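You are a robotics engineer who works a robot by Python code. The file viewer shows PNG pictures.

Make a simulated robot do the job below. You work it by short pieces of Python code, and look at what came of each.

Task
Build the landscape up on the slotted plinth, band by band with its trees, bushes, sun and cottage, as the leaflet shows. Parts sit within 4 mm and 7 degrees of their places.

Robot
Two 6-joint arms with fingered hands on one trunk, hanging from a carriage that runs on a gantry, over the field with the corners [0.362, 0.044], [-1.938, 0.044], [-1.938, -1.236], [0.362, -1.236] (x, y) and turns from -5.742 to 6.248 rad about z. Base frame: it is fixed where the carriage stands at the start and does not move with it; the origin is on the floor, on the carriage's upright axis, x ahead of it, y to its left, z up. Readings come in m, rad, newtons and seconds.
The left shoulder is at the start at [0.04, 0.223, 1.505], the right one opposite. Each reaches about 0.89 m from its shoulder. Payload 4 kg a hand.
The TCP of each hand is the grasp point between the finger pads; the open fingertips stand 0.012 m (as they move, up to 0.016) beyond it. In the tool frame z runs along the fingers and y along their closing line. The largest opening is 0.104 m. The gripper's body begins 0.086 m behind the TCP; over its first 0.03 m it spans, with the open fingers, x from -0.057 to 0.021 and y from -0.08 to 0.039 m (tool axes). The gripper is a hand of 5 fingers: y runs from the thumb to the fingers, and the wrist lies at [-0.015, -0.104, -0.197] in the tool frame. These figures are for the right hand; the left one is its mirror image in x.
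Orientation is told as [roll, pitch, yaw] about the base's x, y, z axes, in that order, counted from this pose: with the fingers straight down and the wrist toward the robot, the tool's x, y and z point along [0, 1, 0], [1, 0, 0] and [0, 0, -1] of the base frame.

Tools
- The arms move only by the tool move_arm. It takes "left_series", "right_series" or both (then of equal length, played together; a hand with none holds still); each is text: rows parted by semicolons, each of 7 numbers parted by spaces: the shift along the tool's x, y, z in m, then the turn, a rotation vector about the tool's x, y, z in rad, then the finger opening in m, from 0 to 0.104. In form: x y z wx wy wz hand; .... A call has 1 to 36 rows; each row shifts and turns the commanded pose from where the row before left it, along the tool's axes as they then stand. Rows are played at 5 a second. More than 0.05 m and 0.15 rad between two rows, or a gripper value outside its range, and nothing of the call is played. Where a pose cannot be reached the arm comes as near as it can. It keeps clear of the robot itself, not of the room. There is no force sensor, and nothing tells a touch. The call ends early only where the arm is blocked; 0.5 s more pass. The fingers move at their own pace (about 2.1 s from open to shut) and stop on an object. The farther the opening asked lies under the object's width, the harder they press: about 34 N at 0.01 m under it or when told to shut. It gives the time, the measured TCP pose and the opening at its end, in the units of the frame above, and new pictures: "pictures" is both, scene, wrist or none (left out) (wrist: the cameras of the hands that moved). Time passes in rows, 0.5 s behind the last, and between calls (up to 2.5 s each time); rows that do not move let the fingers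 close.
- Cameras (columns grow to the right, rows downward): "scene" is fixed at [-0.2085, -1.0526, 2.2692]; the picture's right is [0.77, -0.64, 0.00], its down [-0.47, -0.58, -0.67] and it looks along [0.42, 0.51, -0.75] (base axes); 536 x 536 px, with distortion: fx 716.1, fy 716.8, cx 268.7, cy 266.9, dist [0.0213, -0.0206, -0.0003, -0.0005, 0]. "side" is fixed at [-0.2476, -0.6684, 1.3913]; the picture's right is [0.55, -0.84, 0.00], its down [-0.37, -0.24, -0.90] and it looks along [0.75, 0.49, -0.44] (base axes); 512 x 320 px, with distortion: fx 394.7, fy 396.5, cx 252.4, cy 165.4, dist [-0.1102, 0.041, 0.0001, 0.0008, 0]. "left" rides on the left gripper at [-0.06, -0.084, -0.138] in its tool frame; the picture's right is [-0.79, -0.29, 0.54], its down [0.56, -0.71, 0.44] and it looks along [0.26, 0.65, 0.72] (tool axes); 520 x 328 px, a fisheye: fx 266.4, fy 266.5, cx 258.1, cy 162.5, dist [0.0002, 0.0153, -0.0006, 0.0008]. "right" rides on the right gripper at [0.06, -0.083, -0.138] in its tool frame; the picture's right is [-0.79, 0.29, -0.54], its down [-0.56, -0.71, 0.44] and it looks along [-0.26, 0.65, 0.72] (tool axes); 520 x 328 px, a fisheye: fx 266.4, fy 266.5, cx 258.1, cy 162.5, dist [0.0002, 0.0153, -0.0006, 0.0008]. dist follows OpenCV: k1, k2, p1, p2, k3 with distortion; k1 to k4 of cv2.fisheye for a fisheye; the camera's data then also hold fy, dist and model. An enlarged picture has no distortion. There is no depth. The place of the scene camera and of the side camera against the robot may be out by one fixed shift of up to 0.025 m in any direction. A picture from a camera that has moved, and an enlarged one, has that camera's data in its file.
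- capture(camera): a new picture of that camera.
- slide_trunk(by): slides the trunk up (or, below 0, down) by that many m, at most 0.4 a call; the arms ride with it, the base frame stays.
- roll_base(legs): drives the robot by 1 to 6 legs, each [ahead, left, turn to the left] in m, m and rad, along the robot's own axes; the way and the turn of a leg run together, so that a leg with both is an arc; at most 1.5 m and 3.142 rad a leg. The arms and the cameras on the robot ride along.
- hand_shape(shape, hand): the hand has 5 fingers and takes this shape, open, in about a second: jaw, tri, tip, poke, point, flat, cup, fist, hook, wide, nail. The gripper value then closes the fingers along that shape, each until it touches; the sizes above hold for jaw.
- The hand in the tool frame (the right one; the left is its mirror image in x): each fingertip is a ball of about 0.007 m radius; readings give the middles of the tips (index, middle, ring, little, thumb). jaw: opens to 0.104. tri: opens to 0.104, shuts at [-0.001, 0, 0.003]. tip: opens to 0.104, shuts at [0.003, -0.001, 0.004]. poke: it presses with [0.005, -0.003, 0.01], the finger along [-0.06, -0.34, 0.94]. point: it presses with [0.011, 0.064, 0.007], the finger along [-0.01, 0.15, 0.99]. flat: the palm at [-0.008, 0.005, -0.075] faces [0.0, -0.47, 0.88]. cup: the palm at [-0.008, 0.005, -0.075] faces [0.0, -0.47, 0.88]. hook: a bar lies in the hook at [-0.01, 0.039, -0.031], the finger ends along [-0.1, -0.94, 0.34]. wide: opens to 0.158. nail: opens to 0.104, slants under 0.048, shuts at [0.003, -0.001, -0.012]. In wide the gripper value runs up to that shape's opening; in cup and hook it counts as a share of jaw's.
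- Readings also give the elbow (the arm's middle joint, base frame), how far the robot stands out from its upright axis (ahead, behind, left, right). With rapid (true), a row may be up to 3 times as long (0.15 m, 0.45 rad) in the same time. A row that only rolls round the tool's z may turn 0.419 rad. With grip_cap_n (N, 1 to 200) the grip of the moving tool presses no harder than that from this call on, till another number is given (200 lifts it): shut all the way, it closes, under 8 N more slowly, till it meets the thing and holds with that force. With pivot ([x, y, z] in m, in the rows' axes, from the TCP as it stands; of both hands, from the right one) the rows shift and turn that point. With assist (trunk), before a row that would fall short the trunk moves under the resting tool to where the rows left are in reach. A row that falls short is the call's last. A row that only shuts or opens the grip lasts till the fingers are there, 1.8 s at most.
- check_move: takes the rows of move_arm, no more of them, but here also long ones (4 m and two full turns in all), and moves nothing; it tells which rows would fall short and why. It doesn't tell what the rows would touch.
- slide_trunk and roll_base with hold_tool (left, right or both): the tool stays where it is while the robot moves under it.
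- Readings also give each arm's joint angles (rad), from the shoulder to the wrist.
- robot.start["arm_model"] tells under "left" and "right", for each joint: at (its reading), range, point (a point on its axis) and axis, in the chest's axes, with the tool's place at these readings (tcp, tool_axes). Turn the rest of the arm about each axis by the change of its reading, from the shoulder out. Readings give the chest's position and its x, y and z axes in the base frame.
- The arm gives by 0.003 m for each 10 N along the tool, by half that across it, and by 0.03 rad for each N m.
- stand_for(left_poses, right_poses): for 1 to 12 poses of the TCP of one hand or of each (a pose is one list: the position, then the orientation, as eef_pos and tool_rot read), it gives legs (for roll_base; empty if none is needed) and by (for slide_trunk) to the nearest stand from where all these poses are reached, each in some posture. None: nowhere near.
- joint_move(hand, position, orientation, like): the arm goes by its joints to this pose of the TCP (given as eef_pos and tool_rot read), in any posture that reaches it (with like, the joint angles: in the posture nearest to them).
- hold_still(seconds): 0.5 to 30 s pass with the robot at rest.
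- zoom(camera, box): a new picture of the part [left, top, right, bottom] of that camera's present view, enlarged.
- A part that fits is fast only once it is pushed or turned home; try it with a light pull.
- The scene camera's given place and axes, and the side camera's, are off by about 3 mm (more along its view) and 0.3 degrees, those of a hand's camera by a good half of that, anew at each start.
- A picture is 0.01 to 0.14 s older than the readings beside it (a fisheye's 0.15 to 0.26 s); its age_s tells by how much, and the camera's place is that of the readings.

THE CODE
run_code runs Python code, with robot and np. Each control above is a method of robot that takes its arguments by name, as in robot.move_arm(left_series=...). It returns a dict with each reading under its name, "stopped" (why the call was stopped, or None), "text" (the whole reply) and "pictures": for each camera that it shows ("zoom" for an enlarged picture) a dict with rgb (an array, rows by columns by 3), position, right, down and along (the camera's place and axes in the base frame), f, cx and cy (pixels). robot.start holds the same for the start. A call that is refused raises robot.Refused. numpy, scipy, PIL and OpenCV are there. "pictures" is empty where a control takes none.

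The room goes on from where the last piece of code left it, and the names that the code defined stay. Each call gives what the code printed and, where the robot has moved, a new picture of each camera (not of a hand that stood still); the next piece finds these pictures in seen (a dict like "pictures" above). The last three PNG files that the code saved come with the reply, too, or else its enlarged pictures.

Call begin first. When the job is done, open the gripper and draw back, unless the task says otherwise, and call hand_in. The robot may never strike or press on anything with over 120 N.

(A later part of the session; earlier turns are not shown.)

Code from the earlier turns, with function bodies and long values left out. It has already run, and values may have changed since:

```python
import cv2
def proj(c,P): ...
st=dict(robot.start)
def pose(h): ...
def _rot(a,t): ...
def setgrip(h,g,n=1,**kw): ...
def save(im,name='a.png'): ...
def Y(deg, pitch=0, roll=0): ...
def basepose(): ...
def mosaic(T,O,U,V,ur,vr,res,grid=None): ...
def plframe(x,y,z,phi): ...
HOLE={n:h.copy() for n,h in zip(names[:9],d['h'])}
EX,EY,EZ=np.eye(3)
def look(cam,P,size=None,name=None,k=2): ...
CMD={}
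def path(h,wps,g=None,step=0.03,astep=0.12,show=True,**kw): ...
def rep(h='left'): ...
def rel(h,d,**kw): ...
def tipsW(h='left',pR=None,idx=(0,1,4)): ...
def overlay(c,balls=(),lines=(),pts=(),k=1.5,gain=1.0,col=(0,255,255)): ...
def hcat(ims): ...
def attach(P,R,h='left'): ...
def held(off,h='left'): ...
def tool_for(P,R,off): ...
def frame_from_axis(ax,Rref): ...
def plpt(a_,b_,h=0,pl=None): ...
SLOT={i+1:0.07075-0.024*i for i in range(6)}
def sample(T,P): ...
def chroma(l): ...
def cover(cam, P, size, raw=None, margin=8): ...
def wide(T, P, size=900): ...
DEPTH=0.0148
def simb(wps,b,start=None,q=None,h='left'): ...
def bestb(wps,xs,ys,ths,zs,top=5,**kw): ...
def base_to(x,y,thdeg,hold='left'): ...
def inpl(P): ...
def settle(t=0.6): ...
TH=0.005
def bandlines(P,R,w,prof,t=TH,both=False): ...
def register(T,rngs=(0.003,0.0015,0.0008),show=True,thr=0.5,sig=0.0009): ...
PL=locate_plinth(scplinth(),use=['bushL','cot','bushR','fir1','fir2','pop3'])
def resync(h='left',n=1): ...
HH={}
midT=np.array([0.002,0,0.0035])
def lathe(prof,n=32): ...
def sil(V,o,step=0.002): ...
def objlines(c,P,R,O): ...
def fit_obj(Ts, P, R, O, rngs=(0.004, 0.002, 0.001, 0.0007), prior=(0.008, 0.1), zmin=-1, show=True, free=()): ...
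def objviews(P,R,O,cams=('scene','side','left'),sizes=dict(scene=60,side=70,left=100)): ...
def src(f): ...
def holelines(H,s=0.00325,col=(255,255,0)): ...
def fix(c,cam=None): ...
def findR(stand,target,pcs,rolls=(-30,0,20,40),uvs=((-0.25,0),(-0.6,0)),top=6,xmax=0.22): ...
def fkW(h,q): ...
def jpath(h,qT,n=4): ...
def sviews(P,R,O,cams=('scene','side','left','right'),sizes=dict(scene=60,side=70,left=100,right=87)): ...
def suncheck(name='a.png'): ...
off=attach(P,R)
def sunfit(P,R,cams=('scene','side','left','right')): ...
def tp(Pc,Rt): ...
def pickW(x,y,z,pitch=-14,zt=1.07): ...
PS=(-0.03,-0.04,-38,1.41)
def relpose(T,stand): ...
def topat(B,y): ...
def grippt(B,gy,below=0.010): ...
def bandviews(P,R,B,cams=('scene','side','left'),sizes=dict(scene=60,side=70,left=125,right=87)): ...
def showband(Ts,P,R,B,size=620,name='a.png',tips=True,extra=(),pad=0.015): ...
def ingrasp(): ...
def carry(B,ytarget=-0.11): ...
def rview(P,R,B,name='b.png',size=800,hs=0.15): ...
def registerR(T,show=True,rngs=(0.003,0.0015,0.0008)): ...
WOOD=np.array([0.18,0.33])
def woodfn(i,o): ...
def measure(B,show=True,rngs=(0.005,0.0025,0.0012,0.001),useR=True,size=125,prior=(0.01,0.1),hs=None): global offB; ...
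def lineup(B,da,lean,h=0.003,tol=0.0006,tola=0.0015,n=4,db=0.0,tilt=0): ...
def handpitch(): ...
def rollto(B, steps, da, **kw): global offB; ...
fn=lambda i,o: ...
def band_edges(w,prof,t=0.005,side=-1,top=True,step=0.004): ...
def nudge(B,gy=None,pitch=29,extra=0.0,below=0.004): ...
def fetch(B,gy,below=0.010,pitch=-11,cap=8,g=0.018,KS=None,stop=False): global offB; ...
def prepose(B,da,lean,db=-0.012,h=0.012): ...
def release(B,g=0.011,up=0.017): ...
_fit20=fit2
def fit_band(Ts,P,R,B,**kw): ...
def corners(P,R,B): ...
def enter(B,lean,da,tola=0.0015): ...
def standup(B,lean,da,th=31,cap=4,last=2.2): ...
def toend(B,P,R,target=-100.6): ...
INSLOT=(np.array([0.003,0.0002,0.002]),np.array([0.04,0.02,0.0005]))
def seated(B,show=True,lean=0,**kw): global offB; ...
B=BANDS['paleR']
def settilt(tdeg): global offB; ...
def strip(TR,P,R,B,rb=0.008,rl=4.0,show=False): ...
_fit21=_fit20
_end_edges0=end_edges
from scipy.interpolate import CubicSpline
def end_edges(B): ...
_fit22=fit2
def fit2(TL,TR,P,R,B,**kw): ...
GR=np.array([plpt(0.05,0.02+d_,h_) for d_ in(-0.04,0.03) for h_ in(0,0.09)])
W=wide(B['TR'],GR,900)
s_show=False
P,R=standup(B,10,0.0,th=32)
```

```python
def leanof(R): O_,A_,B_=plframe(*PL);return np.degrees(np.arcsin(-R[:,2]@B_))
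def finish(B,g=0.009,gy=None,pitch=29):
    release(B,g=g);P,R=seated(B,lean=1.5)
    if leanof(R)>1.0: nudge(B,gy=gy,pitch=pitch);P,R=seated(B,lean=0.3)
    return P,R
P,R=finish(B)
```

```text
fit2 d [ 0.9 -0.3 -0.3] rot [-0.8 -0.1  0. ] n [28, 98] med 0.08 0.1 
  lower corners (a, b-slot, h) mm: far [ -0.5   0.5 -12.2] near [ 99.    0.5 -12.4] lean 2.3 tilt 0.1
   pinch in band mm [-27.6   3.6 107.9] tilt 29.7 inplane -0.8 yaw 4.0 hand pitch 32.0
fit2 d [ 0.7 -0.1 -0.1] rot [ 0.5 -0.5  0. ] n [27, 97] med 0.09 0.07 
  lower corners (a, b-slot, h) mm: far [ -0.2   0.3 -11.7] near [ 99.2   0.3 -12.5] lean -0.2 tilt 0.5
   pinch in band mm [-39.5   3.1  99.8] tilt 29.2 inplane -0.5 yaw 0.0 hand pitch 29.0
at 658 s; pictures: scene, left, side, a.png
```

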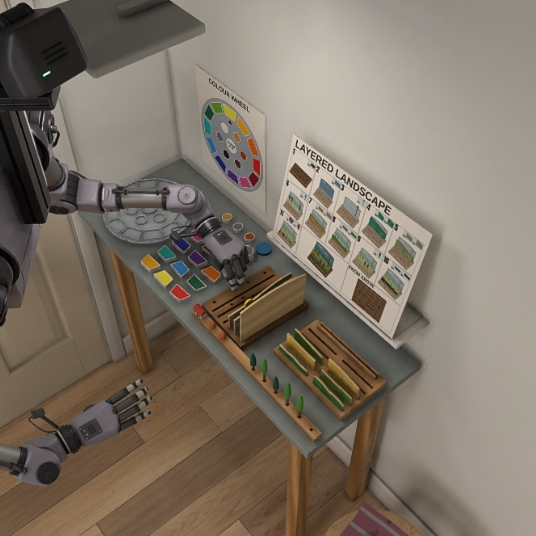

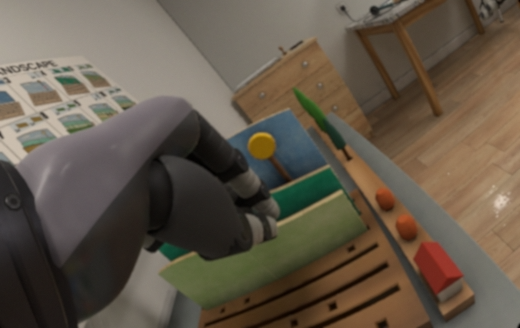

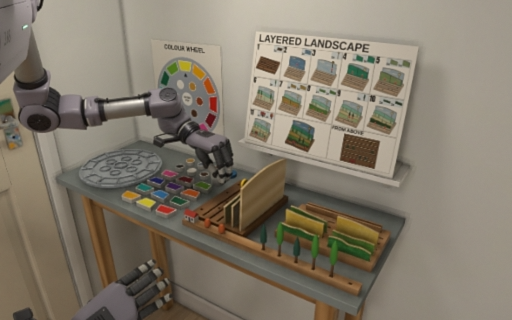

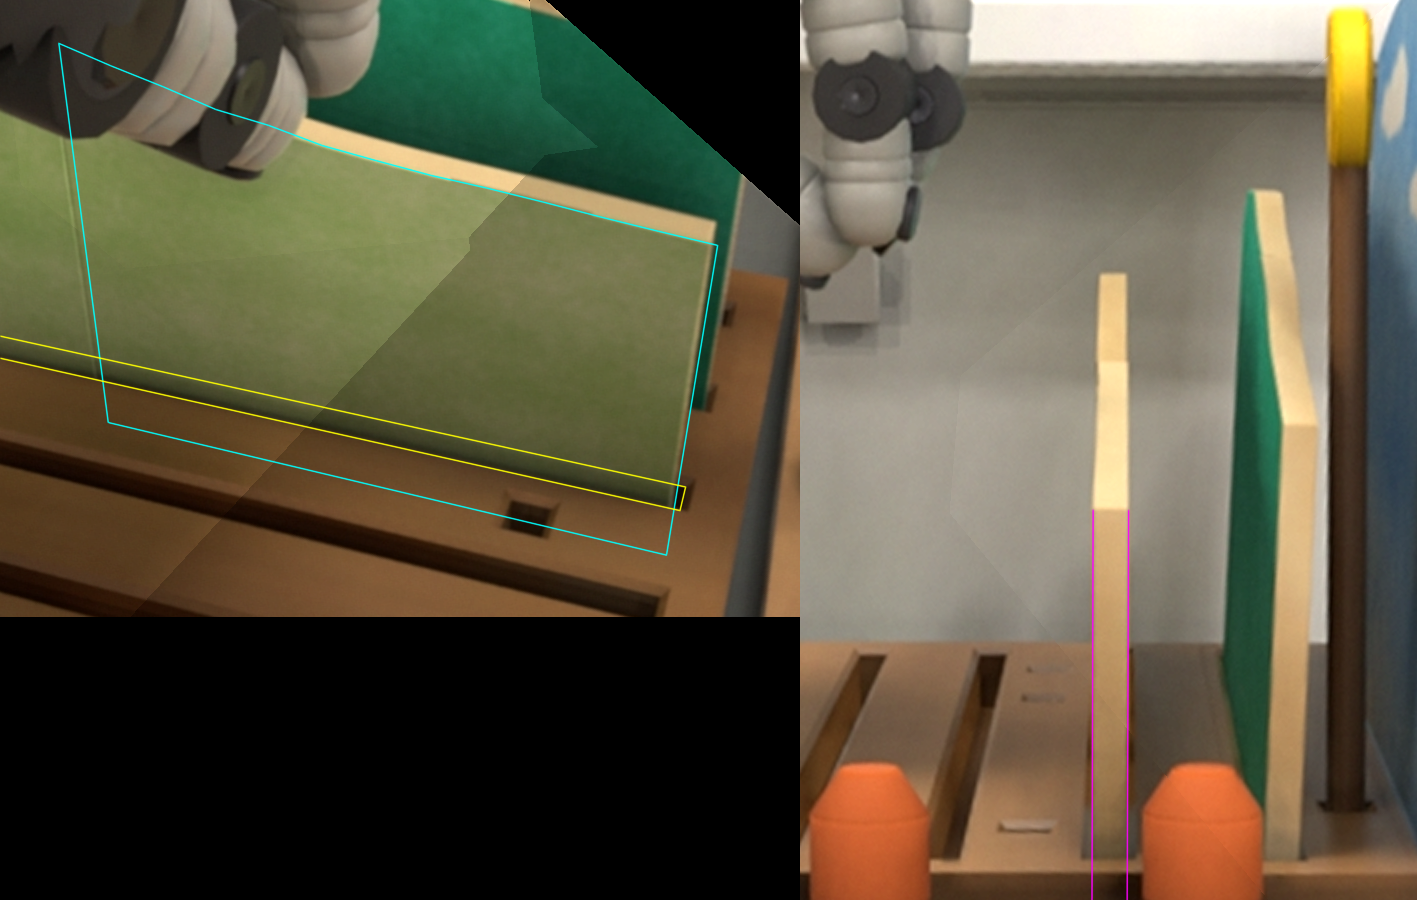

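```python
def rshot(name='a.png',b0=-0.06,b1=0.10,h1=0.16,size=900):
    G=np.array([plpt(0.05,b_,h_) for b_ in(b0,b1) for h_ in(-0.012,h1)]);T=registerR(cover('right',G,87),show=False);W=wide(T,G,size)
    L=[(np.array([plpt(0.1,SLOT[k],0),plpt(0.1,SLOT[k],hh)]),(255,0,255)) for k,hh in((1,0.119),(2,0.062),(3,0.05),(4,0.04),(5,0.029),(6,0.019))]
    im=overlay(W,lines=L,k=1,gain=1.4)
    if name: save(im,name)
    return im
def pull(slot,a,htop,pitch=24,g=0.075,start=0.004,look_=False):
    O_,A_,B_=plframe(*PL);setgrip('left',g);resync();Rt=Y(-92,-pitch);tip=np.mean(st['left_fingertips'][:2],0)
    p=plpt(a,SLOT[slot]+0.0095,htop-0.004)-Rt@tip;z0=max(CMD['left'][0][2],p[2]+0.025)
    path('left',[(np.r_[CMD['left'][0][:2],z0],Rt,None,0.02),(np.r_[(p+B_*start*0.5)[:2],z0],Rt,None,0.02),(p+B_*start+[0,0,0.013],Rt,None,0.008)],show=False);settle(0.5)
    e=pose('left')[0]-CMD['left'][0];e[2]=0;p=p-e*0.7
    path('left',[(p+B_*start,Rt,None,0.003)],show=False);im=rshot(None) if look_ else None
    path('left',[(p,Rt,None,0.001),(p+B_*0.001+[0,0,0.014],Rt,None,0.003),(p-B_*0.006+[0,0,0.04],Rt,None,0.01)],show=False);settle();return im
rel('left',[0,0,0.04],show=False)
i1=pull(2,0.0,0.081,look_=True);i2=rshot(None);save(hcat([i1,i2]))
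```

```text
at 668 s; pictures: scene, left, side, a.png
```

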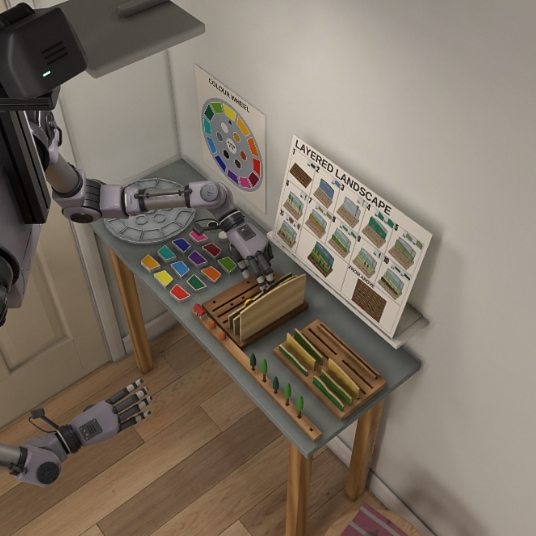

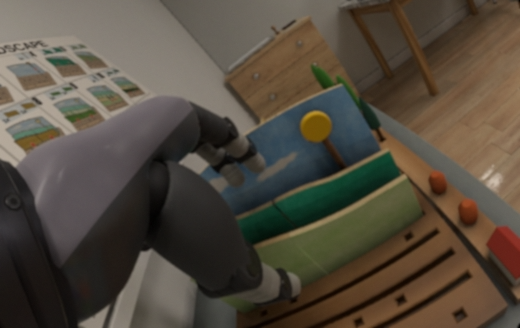

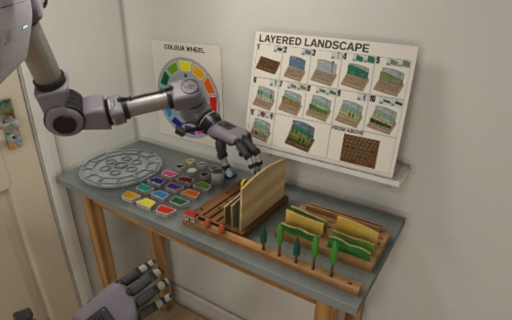

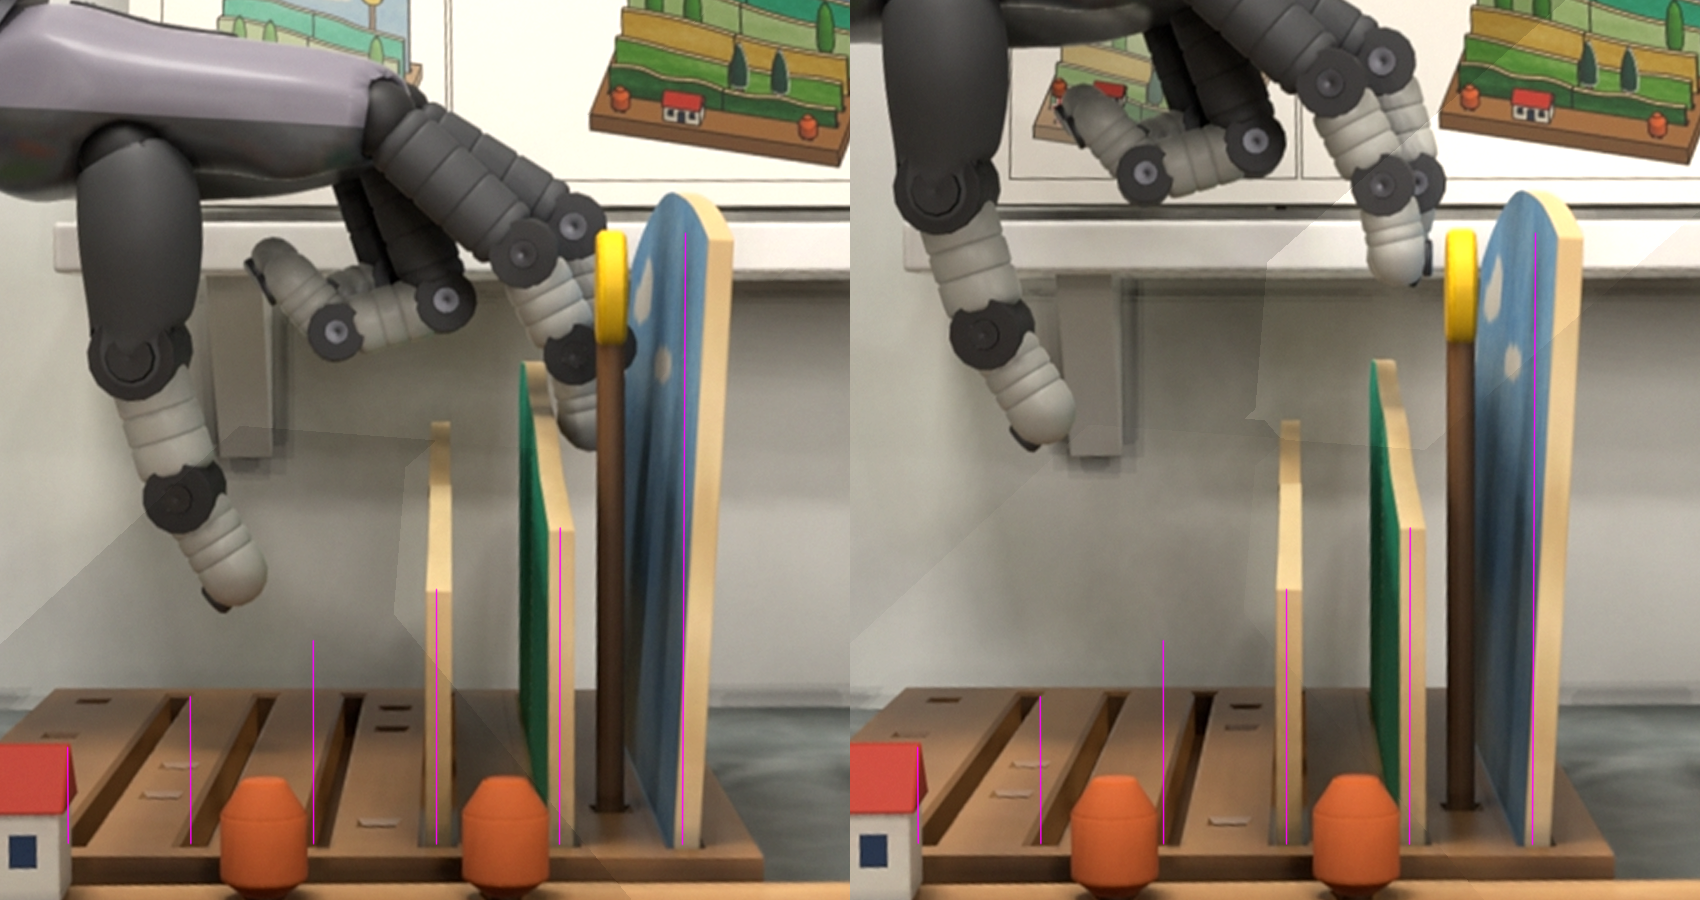

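```python
rel('left',[0,0,0.035],show=False)
i1=pull(1,-0.005,0.1325,start=0.009,look_=True);i2=rshot(None);save(hcat([i1,i2]))
```

```text
at 676 s; pictures: scene, left, side, a.png
```

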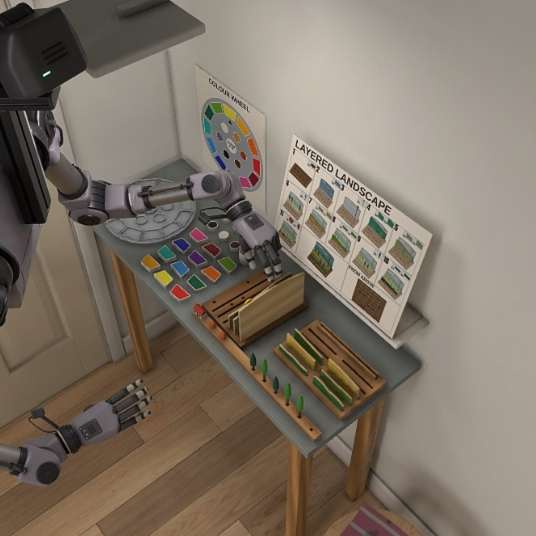

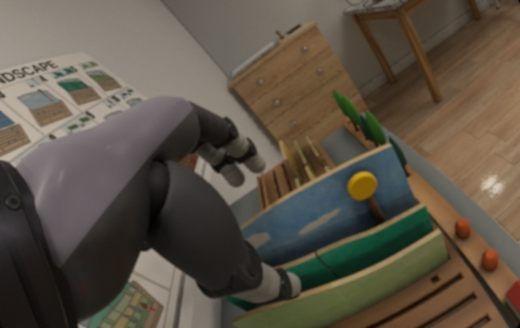

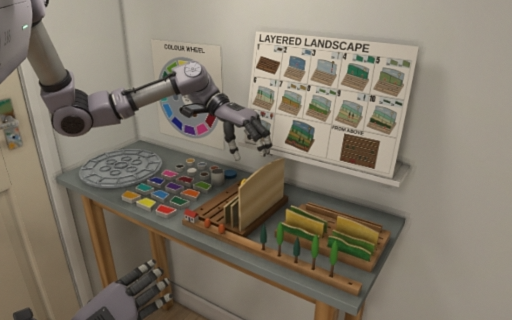

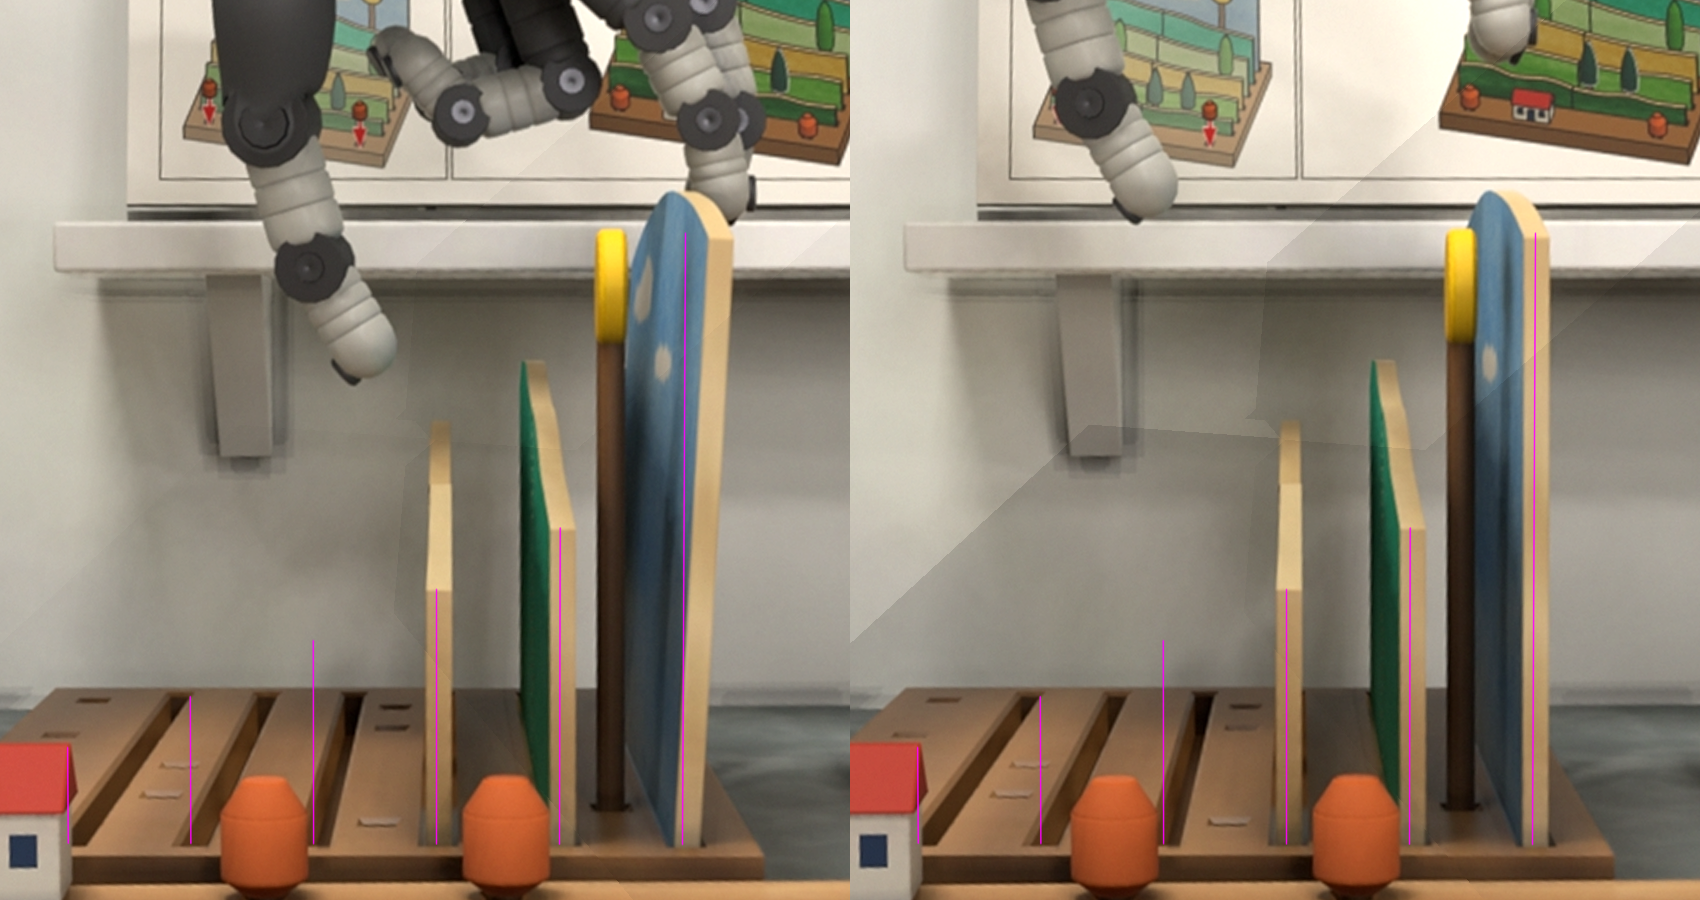

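```python
print(HH)
ims=[]
for nm in('popA','firA'):
    Hh=np.array([0.3695,{'popA':-0.3385,'firA':-0.2965}[nm],0.8168]);c=look('side',Hh+[0,0,0.045],72);v=Hh-c['position'];v[2]=0;v/=np.linalg.norm(v);e=np.cross(v,EZ)
    ims.append(mosaic([c],Hh,e,-EZ,(-0.025,0.025),(-0.1,0.008),0.00012,grid=None))
    im=np.clip(ims[-1]*1.4,0,255).astype(np.uint8).copy()
    for z_ in range(0,101,10): y_=int((0.1-z_/1000)/0.00012);cv2.line(im,(0,y_),(25,y_),(255,255,255),1);cv2.putText(im,str(z_),(28,y_+5),0,0.5,(255,255,255),1)
    ims[-1]=im
cr=look('right',np.array([0.3695,-0.3,0.86]),87);Hh=np.array([0.3695,-0.2965,0.8168]);v=Hh-cr['position'];v[2]=0;v/=np.linalg.norm(v);e=np.cross(v,EZ)
ims.append(np.clip(mosaic([cr],Hh,e,-EZ,(-0.025,0.06),(-0.1,0.008),0.00012)*1.3,0,255).astype(np.uint8))
save(hcat(ims));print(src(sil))
```

```text
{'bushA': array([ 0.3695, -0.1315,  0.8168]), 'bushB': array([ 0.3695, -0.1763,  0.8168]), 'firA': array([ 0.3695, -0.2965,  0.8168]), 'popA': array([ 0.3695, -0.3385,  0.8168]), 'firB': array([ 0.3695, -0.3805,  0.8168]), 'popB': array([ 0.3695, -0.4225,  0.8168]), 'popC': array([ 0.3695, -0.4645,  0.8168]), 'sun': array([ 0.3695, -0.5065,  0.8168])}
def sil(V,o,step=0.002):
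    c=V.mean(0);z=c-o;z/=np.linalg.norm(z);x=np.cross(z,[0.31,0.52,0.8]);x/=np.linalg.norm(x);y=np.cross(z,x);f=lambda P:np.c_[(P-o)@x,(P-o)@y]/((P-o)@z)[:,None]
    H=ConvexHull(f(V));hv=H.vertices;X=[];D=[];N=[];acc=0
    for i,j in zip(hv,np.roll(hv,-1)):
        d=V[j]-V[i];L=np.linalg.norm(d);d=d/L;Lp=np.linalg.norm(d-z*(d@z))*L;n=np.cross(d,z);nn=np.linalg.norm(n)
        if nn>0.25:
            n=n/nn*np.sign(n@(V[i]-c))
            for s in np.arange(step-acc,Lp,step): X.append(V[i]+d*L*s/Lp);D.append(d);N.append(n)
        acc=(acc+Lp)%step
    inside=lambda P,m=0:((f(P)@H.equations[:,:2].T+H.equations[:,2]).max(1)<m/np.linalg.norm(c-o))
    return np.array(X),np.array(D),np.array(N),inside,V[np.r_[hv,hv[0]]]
at 676 s; pictures: a.png
```

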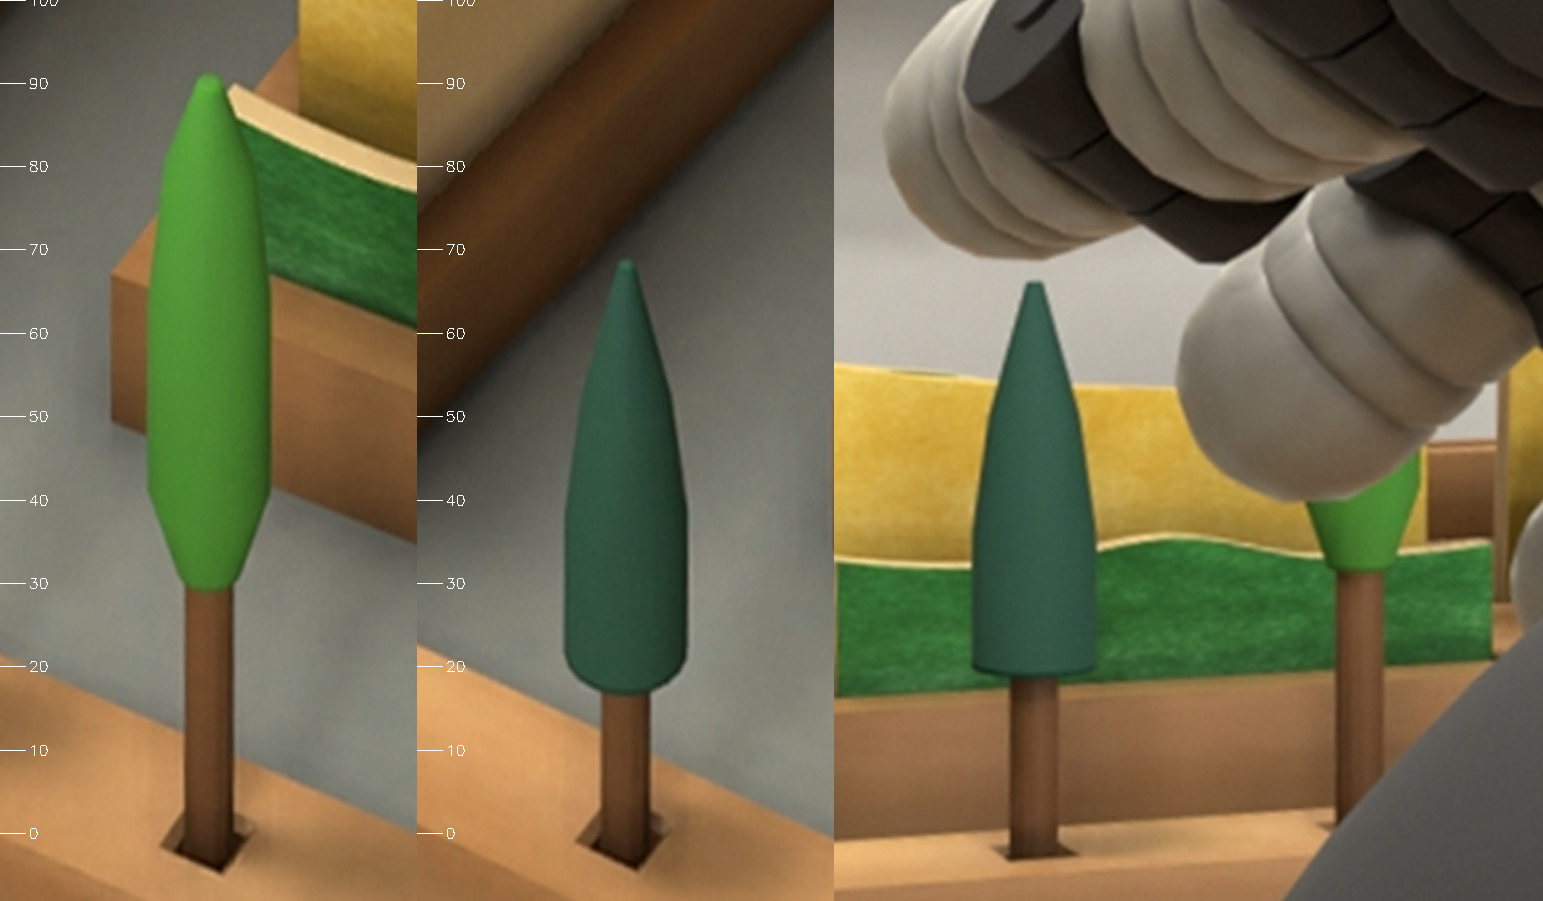

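```python
def treemodel(crown,ch): return dict(parts=[(lathe([(0,2.2),(0.8,3),(crown[0][0]+1,3)]),np.array([0.42,0.38])),(lathe(crown),np.array(ch))])
POPP=[(43.5,3.8),(55,7.5),(74,7.45),(90,5.3),(102,1.6)];FIRP=[(34,7.5),(48,7.5),(64,5.3),(80,1.0)]
c=look('side',HH['popA']+[0,0,0.05],72);print(chroma(sample([c],HH['popA']+np.array([[0,0,0.05],[0,0,0.06],[0,0,0.015]]))));c=look('side',HH['firA']+[0,0,0.04],72);print(chroma(sample([c],HH['firA']+np.array([[0,0,0.03],[0,0,0.04]]))))
POP=treemodel(POPP,[-0.62,1.0]);FIR=treemodel(FIRP,[-0.42,0.17])
qP=np.array([0,0.3,0,1.5,0.7,-1.2,0.0])
for nm,hole,roll in(('popA','pop3',15),('popB','pop1',25),('popC','pop2',15)):
    Hp=plpt(*HOLE[hole]);Wq=[tp(Hp+[0,0.04,0.16],Y(-92,-8,roll)),tp(Hp+[0,0,0.08],Y(-92,-8,roll))];print(hole,simb(Wq[1:],PS,start=Wq[0],q=qP))
    for yaw in(-92,-65):
        Wp=[tp(HH[nm]+[0,0,0.13],Y(yaw,-8,roll)),tp(HH[nm]+[0,0,0.078],Y(yaw,-8,roll)),tp(HH[nm]+[-0.005,0,0.195],Y(yaw,-8,roll)),tp(HH[nm]+[-0.01,0.03,0.195],Y(-92,-8,roll))]
        print(nm,yaw);bestb(Wp[1:],[-0.3,-0.22,-0.14,-0.06],[-0.35,-0.25,-0.15,-0.04],[-50,-38],[1.41],start=Wp[0],q=qP,top=3)
```

```text
[[-0.5407  0.918 ]
 [-0.5353  0.9209]
 [ 0.3698  0.4721]]
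[[-0.442   0.2491]
 [-0.4444  0.2156]]
pop3 (np.float64(0.39126930506704793), (np.float64(0.082765400341923), np.float64(0.22046348260353632), np.float64(6.236468614446595e-05), np.float64(-0.03261920847988562)))
popA -92
1.04 [0.104 0.728 0.    0.347] (-0.3, -0.25, -38, 1.41)
1.01 [0.101 0.727 0.    0.408] (-0.3, -0.15, -50, 1.41)
0.97 [0.097 0.478 0.    0.29 ] (-0.22, -0.25, -38, 1.41)
popA -65
1.18 [0.118 0.606 0.    0.204] (-0.3, -0.25, -38, 1.41)
1.1 [0.11  0.65  0.    0.249] (-0.3, -0.15, -50, 1.41)
0.89 [0.096 0.467 0.    0.118] (-0.22, -0.15, -50, 1.41)
pop1 (np.float64(1.072337391025302), (np.float64(0.11119197435312304), np.float64(0.5711668285185849), np.float64(6.020484020313281e-05), np.float64(0.17170121730759064)))
popB -92
1.02 [0.102 0.655 0.    0.353] (-0.3, -0.35, -38, 1.41)
1.01 [0.101 0.592 0.    0.19 ] (-0.3, -0.15, -50, 1.41)
0.98 [0.098 0.626 0.    0.394] (-0.3, -0.25, -50, 1.41)
popB -65
1.05 [0.105 0.6   0.    0.199] (-0.3, -0.25, -50, 1.41)
1.04 [0.108 0.563 0.    0.161] (-0.3, -0.35, -38, 1.41)
0.69 [0.092 0.395 0.    0.057] (-0.22, -0.25, -50, 1.41)
pop2 (np.float64(1.0699286032344417), (np.float64(0.10699286032344417), np.float64(0.5299195069454603), np.float64(6.655231152299713e-05), np.float64(0.18714182220147685)))
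popC -92
1.04 [0.104 0.51  0.    0.221] (-0.22, -0.35, -38, 1.41)
1.04 [0.104 0.513 0.    0.255] (-0.22, -0.25, -50, 1.41)
1.04 [0.104 0.691 0.    0.289] (-0.3, -0.35, -38, 1.41)
popC -65
1.16 [0.117 0.599 0.    0.198] (-0.3, -0.25, -50, 1.41)
0.99 [0.12  0.549 0.    0.148] (-0.3, -0.35, -38, 1.41)
0.79 [0.079 0.596 0.    0.417] (-0.3, -0.35, -50, 1.41)
at 676 s; pictures: 1882_zoom.png, 1883_zoom.png
```

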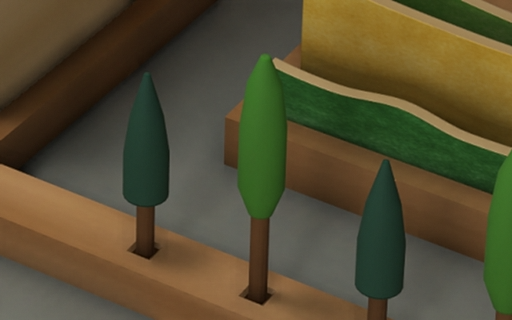

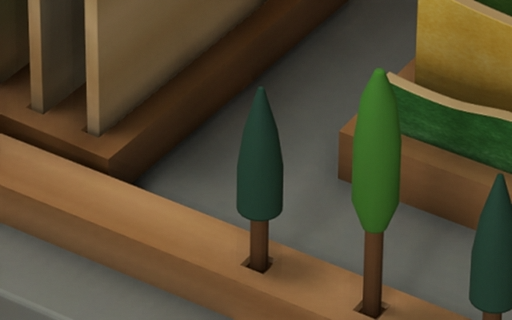

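```python
POP['parts'][1]=(POP['parts'][1][0],np.array([-0.54,0.92]));FIR['parts'][1]=(FIR['parts'][1][0],np.array([-0.44,0.23]))
def nest(r):
    # centre of a round thing of radius r between the three tips, tool frame
    d=r+0.0065;yf=np.sqrt(d*d-0.008**2);return np.array([0.0018,(d-yf)/2-0.0005,0.0037])
def tn(Pc,Rt,r=0.0053): return (np.array(Pc)-Rt@nest(r),Rt)
def overtree(nm,hp,yaw,pitch,roll,KS,g=0.02,r=0.0053):
    path('left',[tp([0.47,-0.12,1.0],Y(-92,-10,10))],g=g,show=False)
    base_to(KS[0],PS[1],KS[2],hold=None);base_to(KS[0],KS[1],KS[2],hold=None);resync()
    Rt=Y(yaw,pitch,roll);t0=tn(HH[nm]+[0,0,0.15],Rt,r);t1=tn(HH[nm]+[0,0,hp+0.024],Rt,r)
    path('left',[t0,(t1[0],t1[1],g,0.008)],g=g,show=False);settle();return Rt
Rt=overtree('popA',0.077,-65,-8,15,(-0.27,-0.23,-38,1.41));rep('left')
P,R=HH['popA']-[0,0,0.012],np.eye(3);Ts=objviews(P,R,POP);P,R=fit_obj(Ts,P,R,POP,zmin=0.818,free=(2,),prior=(0.002,0.03));print(P-HH['popA'],R[:,2])
def showtips(Ts,P,R,O,size=600,extra=(),pad=0.02,name='a.png'):
    V=np.vstack([P+v@R.T for v,_ in O['parts']]);V=np.vstack([V+d*pad for d in np.r_[np.eye(3),-np.eye(3)]]);ims=[]
    for i,T in enumerate(Ts):
        W=wide(T,V,size);ims.append(overlay(W,lines=objlines(W,P-O['sh'][i],R,O)+list(extra),balls=[(t,0.007) for t in tipsW('left')],k=1,gain=1.3))
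    save(hcat(ims),name)
showtips(Ts,P,R,POP,size=700)
```

```text
base [ -0.27   -0.038 -37.88    1.412] left [0.2283, -0.1185, 1.0046] [0.174, -0.18, -1.597]
base [ -0.272  -0.231 -37.884   1.412] left [0.2267, -0.3088, 1.0044] [0.173, -0.177, -1.6]
left at [ 0.3648 -0.3395  0.9194] meas-cmd [-1.6 -1.2 -1.3] [-0.06  0.08  0.01] open 0.0167
fit d [0.1 0.1 0.3] +- [0.3 0.2 0.3] rot [ 0.1 -0.3  0.4] n [49, 71, 56] inl 164 med 0.14 camshift [[-0.2, -1.3, 0.4]]
[ 0.0001  0.0001 -0.0117] [-0.0044 -0.0021  1.    ]
at 685 s; pictures: scene, right, left, side, a.png
```

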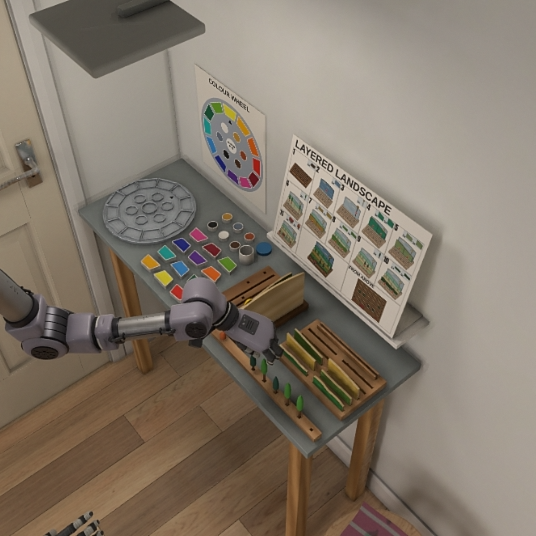

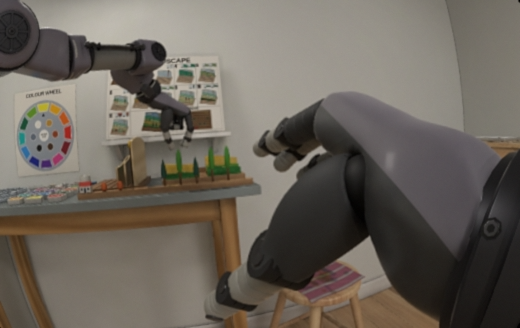

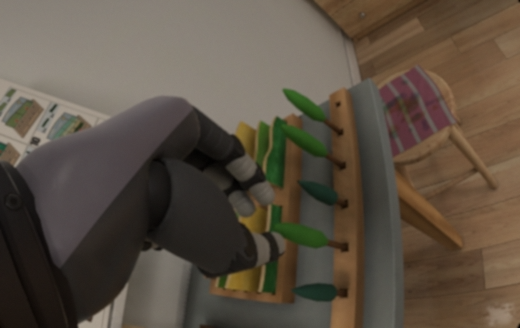

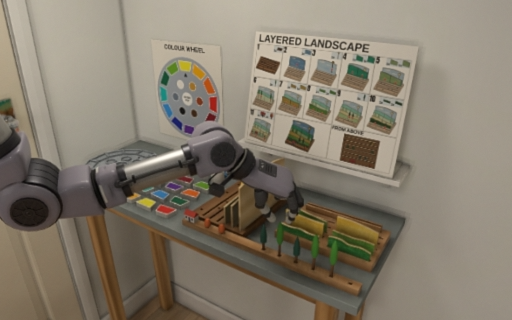

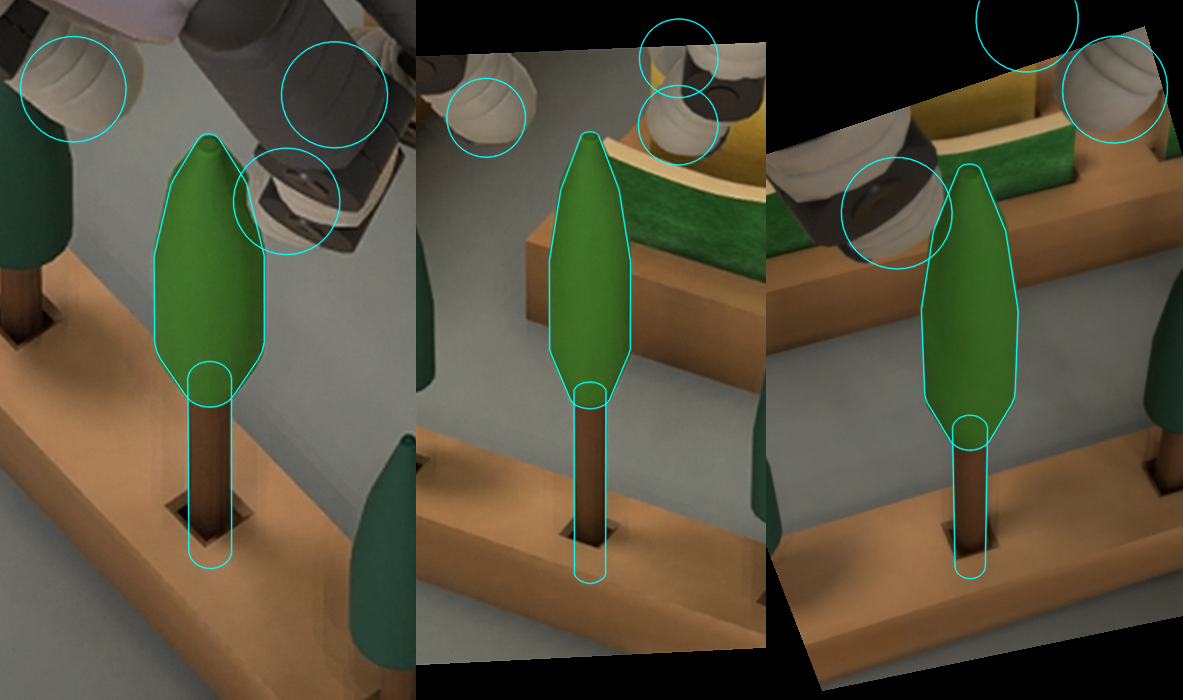

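```python
def picktree(nm,O,hp,Rt,r=0.0053,cap=3,g=0.02,lift=0.035):
    global off
    t1=CMD['left'][0].copy();resync();e=CMD['left'][0]-t1;t=tn(HH[nm]+[0,0,hp],Rt,r)
    path('left',[(t[0],t[1],g,0.005)],show=False);settle(0.5);print('err',np.round((pose('left')[0]-t[0])*1000,1))
    setgrip('left',0.0,grip_cap_n=cap);settle(1.0);print(st['left_opening'],[st['left_fingertips'][i] for i in(0,1,4)]);resync()
    P,R=HH[nm]-[0,0,0.012],np.eye(3);off=attach(P,R);p=CMD['left'][0]
    path('left',[(p+[0,0,0.016],None,None,0.004),(p+[0,0,lift],None,None,0.008)],show=False);settle()
    P,R=held(off);Ts=objviews(P,R,O);P,R=fit_obj(Ts,P,R,O,zmin=0.818,free=(2,),rngs=(0.006,0.004,0.002,0.001,0.0007));off=attach(P,R);print(intree(),[st['left_fingertips'][i] for i in(0,1,4)]);showtips(Ts,P,R,O,size=700);return P,R
def intree(): return 'pinch in tree mm %s axis in tool %s'%(np.round(off[1].T@(midT-off[0])*1000,1),np.round(np.degrees(np.arcsin(off[1][:2,2])),1))
P,R=picktree('popA',POP,0.077,Rt)
```

```text
err [-0.2 -1.3  1.3]
0.0039 [[-0.0063, 0.0091, 0.0049], [0.0103, 0.0114, 0.0039], [-0.0003, -0.0103, 0.0026]]
fit d [ 3.8 -0.   1.6] +- [0.2 0.2 0.3] rot [ 0.6 -2.2  3.7] n [42, 67, 63] inl 160 med 0.15 camshift [[-0.5, 0.1, -0.1]]
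pinch in tree mm [-1.1  1.1 88.4] axis in tool [12.5  7.7] [[-0.0063, 0.0091, 0.0049], [0.0091, 0.0091, 0.0036], [-0.0003, -0.0103, 0.0026]]
at 692 s; pictures: scene, left, side, a.png
```

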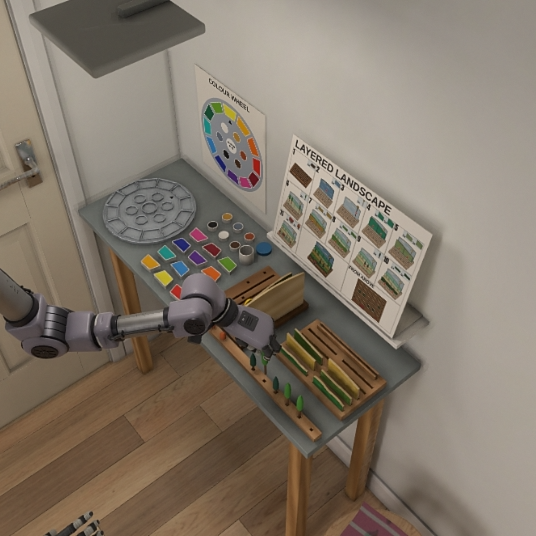

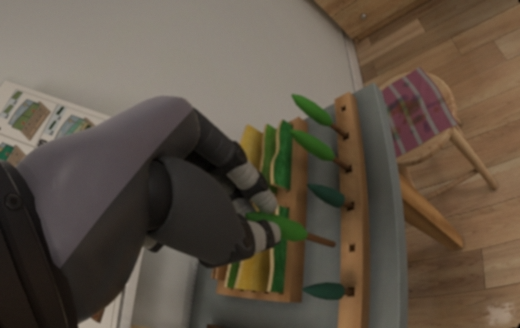

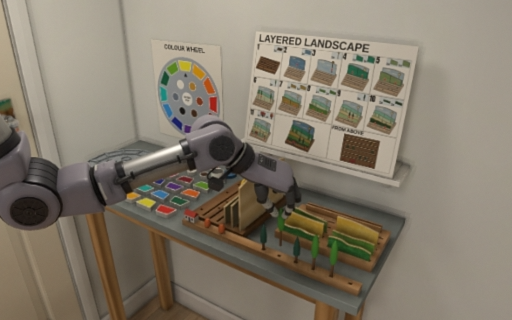

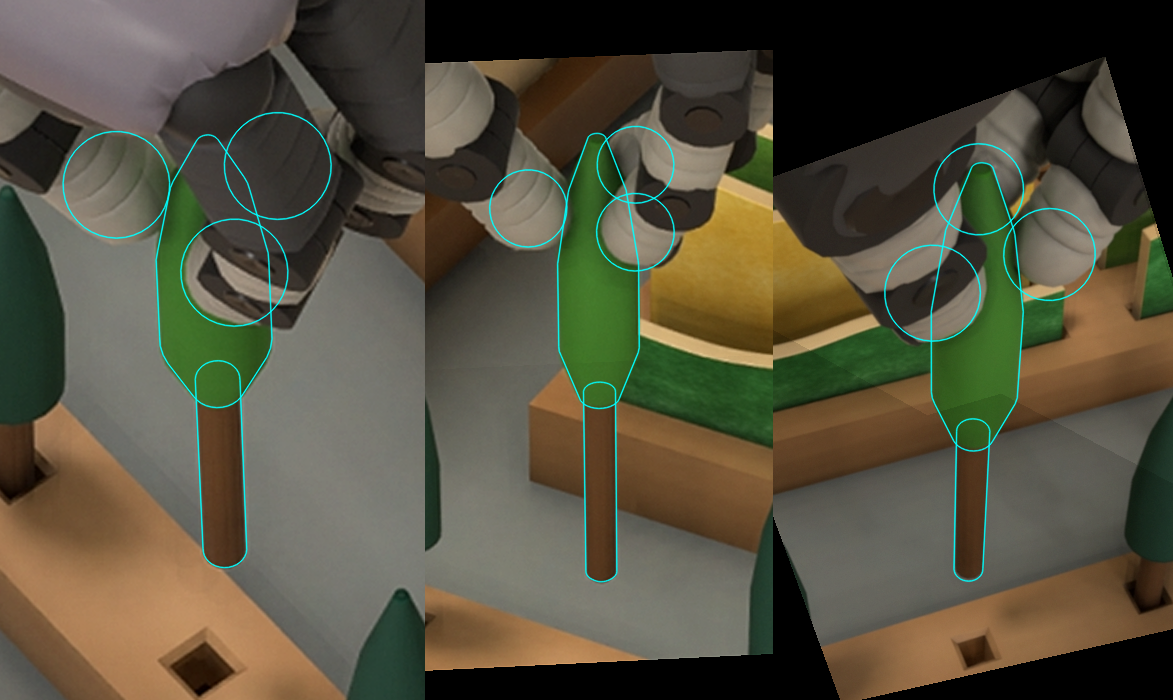

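```python
def Rup(yaw=-92):
    a=np.degrees(np.arcsin(off[1][:2,2]));return frame_from_axis(EZ,Y(yaw,-a[1],a[0])@off[1])
def pegmeasure(O,H,show=True,rngs=(0.004,0.002,0.001,0.0007),prior=(0.005,0.06),useR=True,htop=0.12):
    global off
    P,R=held(off);V=np.vstack([P+v@R.T for v,_ in O['parts']])[::7]
    G=np.array([plpt(a_,b_) for a_ in(-0.1,0,0.1) for b_ in(-0.075,0.0,0.075)])
    raw=robot.capture(camera='left')['pictures']['left'];uv=proj(fix(dict(raw,cam='left')),G)
    T=cover('left',np.vstack([V,G[uv[:,0]>200]]),125,raw=raw);T,_=register(T,show=False);Ts=[T]
    if useR: Ts.append(registerR(cover('right',np.vstack([V,G]),87),show=False))
    P,R=fit_obj(Ts,P,R,O,rngs=rngs,prior=prior,zmin=PL[2]+0.001);off=attach(P,R);O_,A_,B_=plframe(*PL)
    print('  foot-hole mm',np.round(inpl(P)-inpl(H),1),'lean (near, back) deg',np.round(np.degrees(np.arcsin([R[:,2]@A_,R[:,2]@B_])),1),intree());O['Ts']=Ts
    if show:
        VV=np.vstack([V+d*0.018 for d in np.r_[np.eye(3),-np.eye(3)]]+[H[None]]);ims=[]
        for T_ in Ts: W=wide(T_,VV,800);ims.append(overlay(W,lines=objlines(W,P,R,O)+[holelines(H)],k=1,gain=1.4))
        save(hcat(ims))
    return P,R
def carrytree(H,stand,zf_=0.915,yaw=-92):
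    P,R=held(off);t1=tool_for([P[0]-0.005,P[1],zf_],R,off);t2=tool_for([0.36,P[1]+0.01,zf_],Rup(yaw),off)
    path('left',[(t1[0],t1[1],None,0.02),t2],astep=0.1,show=False)
    b=basepose();dy=min(-0.12-held(off)[0][1],0.04-b[1]);base_to(b[0],b[1]+dy,np.degrees(b[2]),hold=None);resync()
    t3=tool_for([0.37,-0.11,0.90],Rup(yaw),off);t4=tool_for([min(H[0],0.47),-0.11,0.885],Rup(yaw),off);path('left',[t3,t4],show=False)
    base_to(stand[0],stand[1],stand[2],hold='left');settle(0.5);resync()
def hover(H,O,db=-0.012,h=0.012,yaw=-92):
    O_,A_,B_=plframe(*PL);t0=tool_for(H+B_*(db-0.015)+[0,0,h+0.025],Rup(yaw),off);t1=tool_for(H+B_*db+[0,0,h],Rup(yaw),off)
    path('left',[(t0[0],t0[1],None,0.02),(t1[0],t1[1],None,0.008)],astep=0.06,show=False);settle(0.5);return pegmeasure(O,H,rngs=(0.007,0.004,0.002,0.001,0.0007))
Hp=plpt(*HOLE['pop3']);TS=(-0.14,-0.04,-38,1.41)
print(simb([tool_for(Hp,Rup(),off)],TS,start=tool_for([0.42,-0.11,0.885],Rup(),off),q=qP))
carrytree(Hp,TS);P,R=hover(Hp,POP)
```

```text
(np.float64(1.0605940306701838), (np.float64(0.10605940306701837), np.float64(0.5309686040004051), np.float64(4.411854764139254e-06), np.float64(0.2059649907057249)))
base [ -0.272  -0.024 -37.822   1.412] left [0.3582, -0.1173, 1.0055] [0.227, -0.136, -1.604]
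base [ -0.14   -0.04  -37.908   1.412] left [0.4127, -0.1071, 0.9775] [0.215, -0.136, -1.605]
fit d [ 7.2 -5.4 -0.2] +- [0.2 0.1 0.2] rot [-3.  -3.9 -2.3] n [55, 93] inl 139 med 0.22 camshift []
  foot-hole mm [-7.4 -6.9 11.8] lean (near, back) deg [ 3.9 -2.9] pinch in tree mm [-2.5  1.1 89.2] axis in tool [8.6 4.8]
at 703 s; pictures: scene, right, left, side, a.png
```

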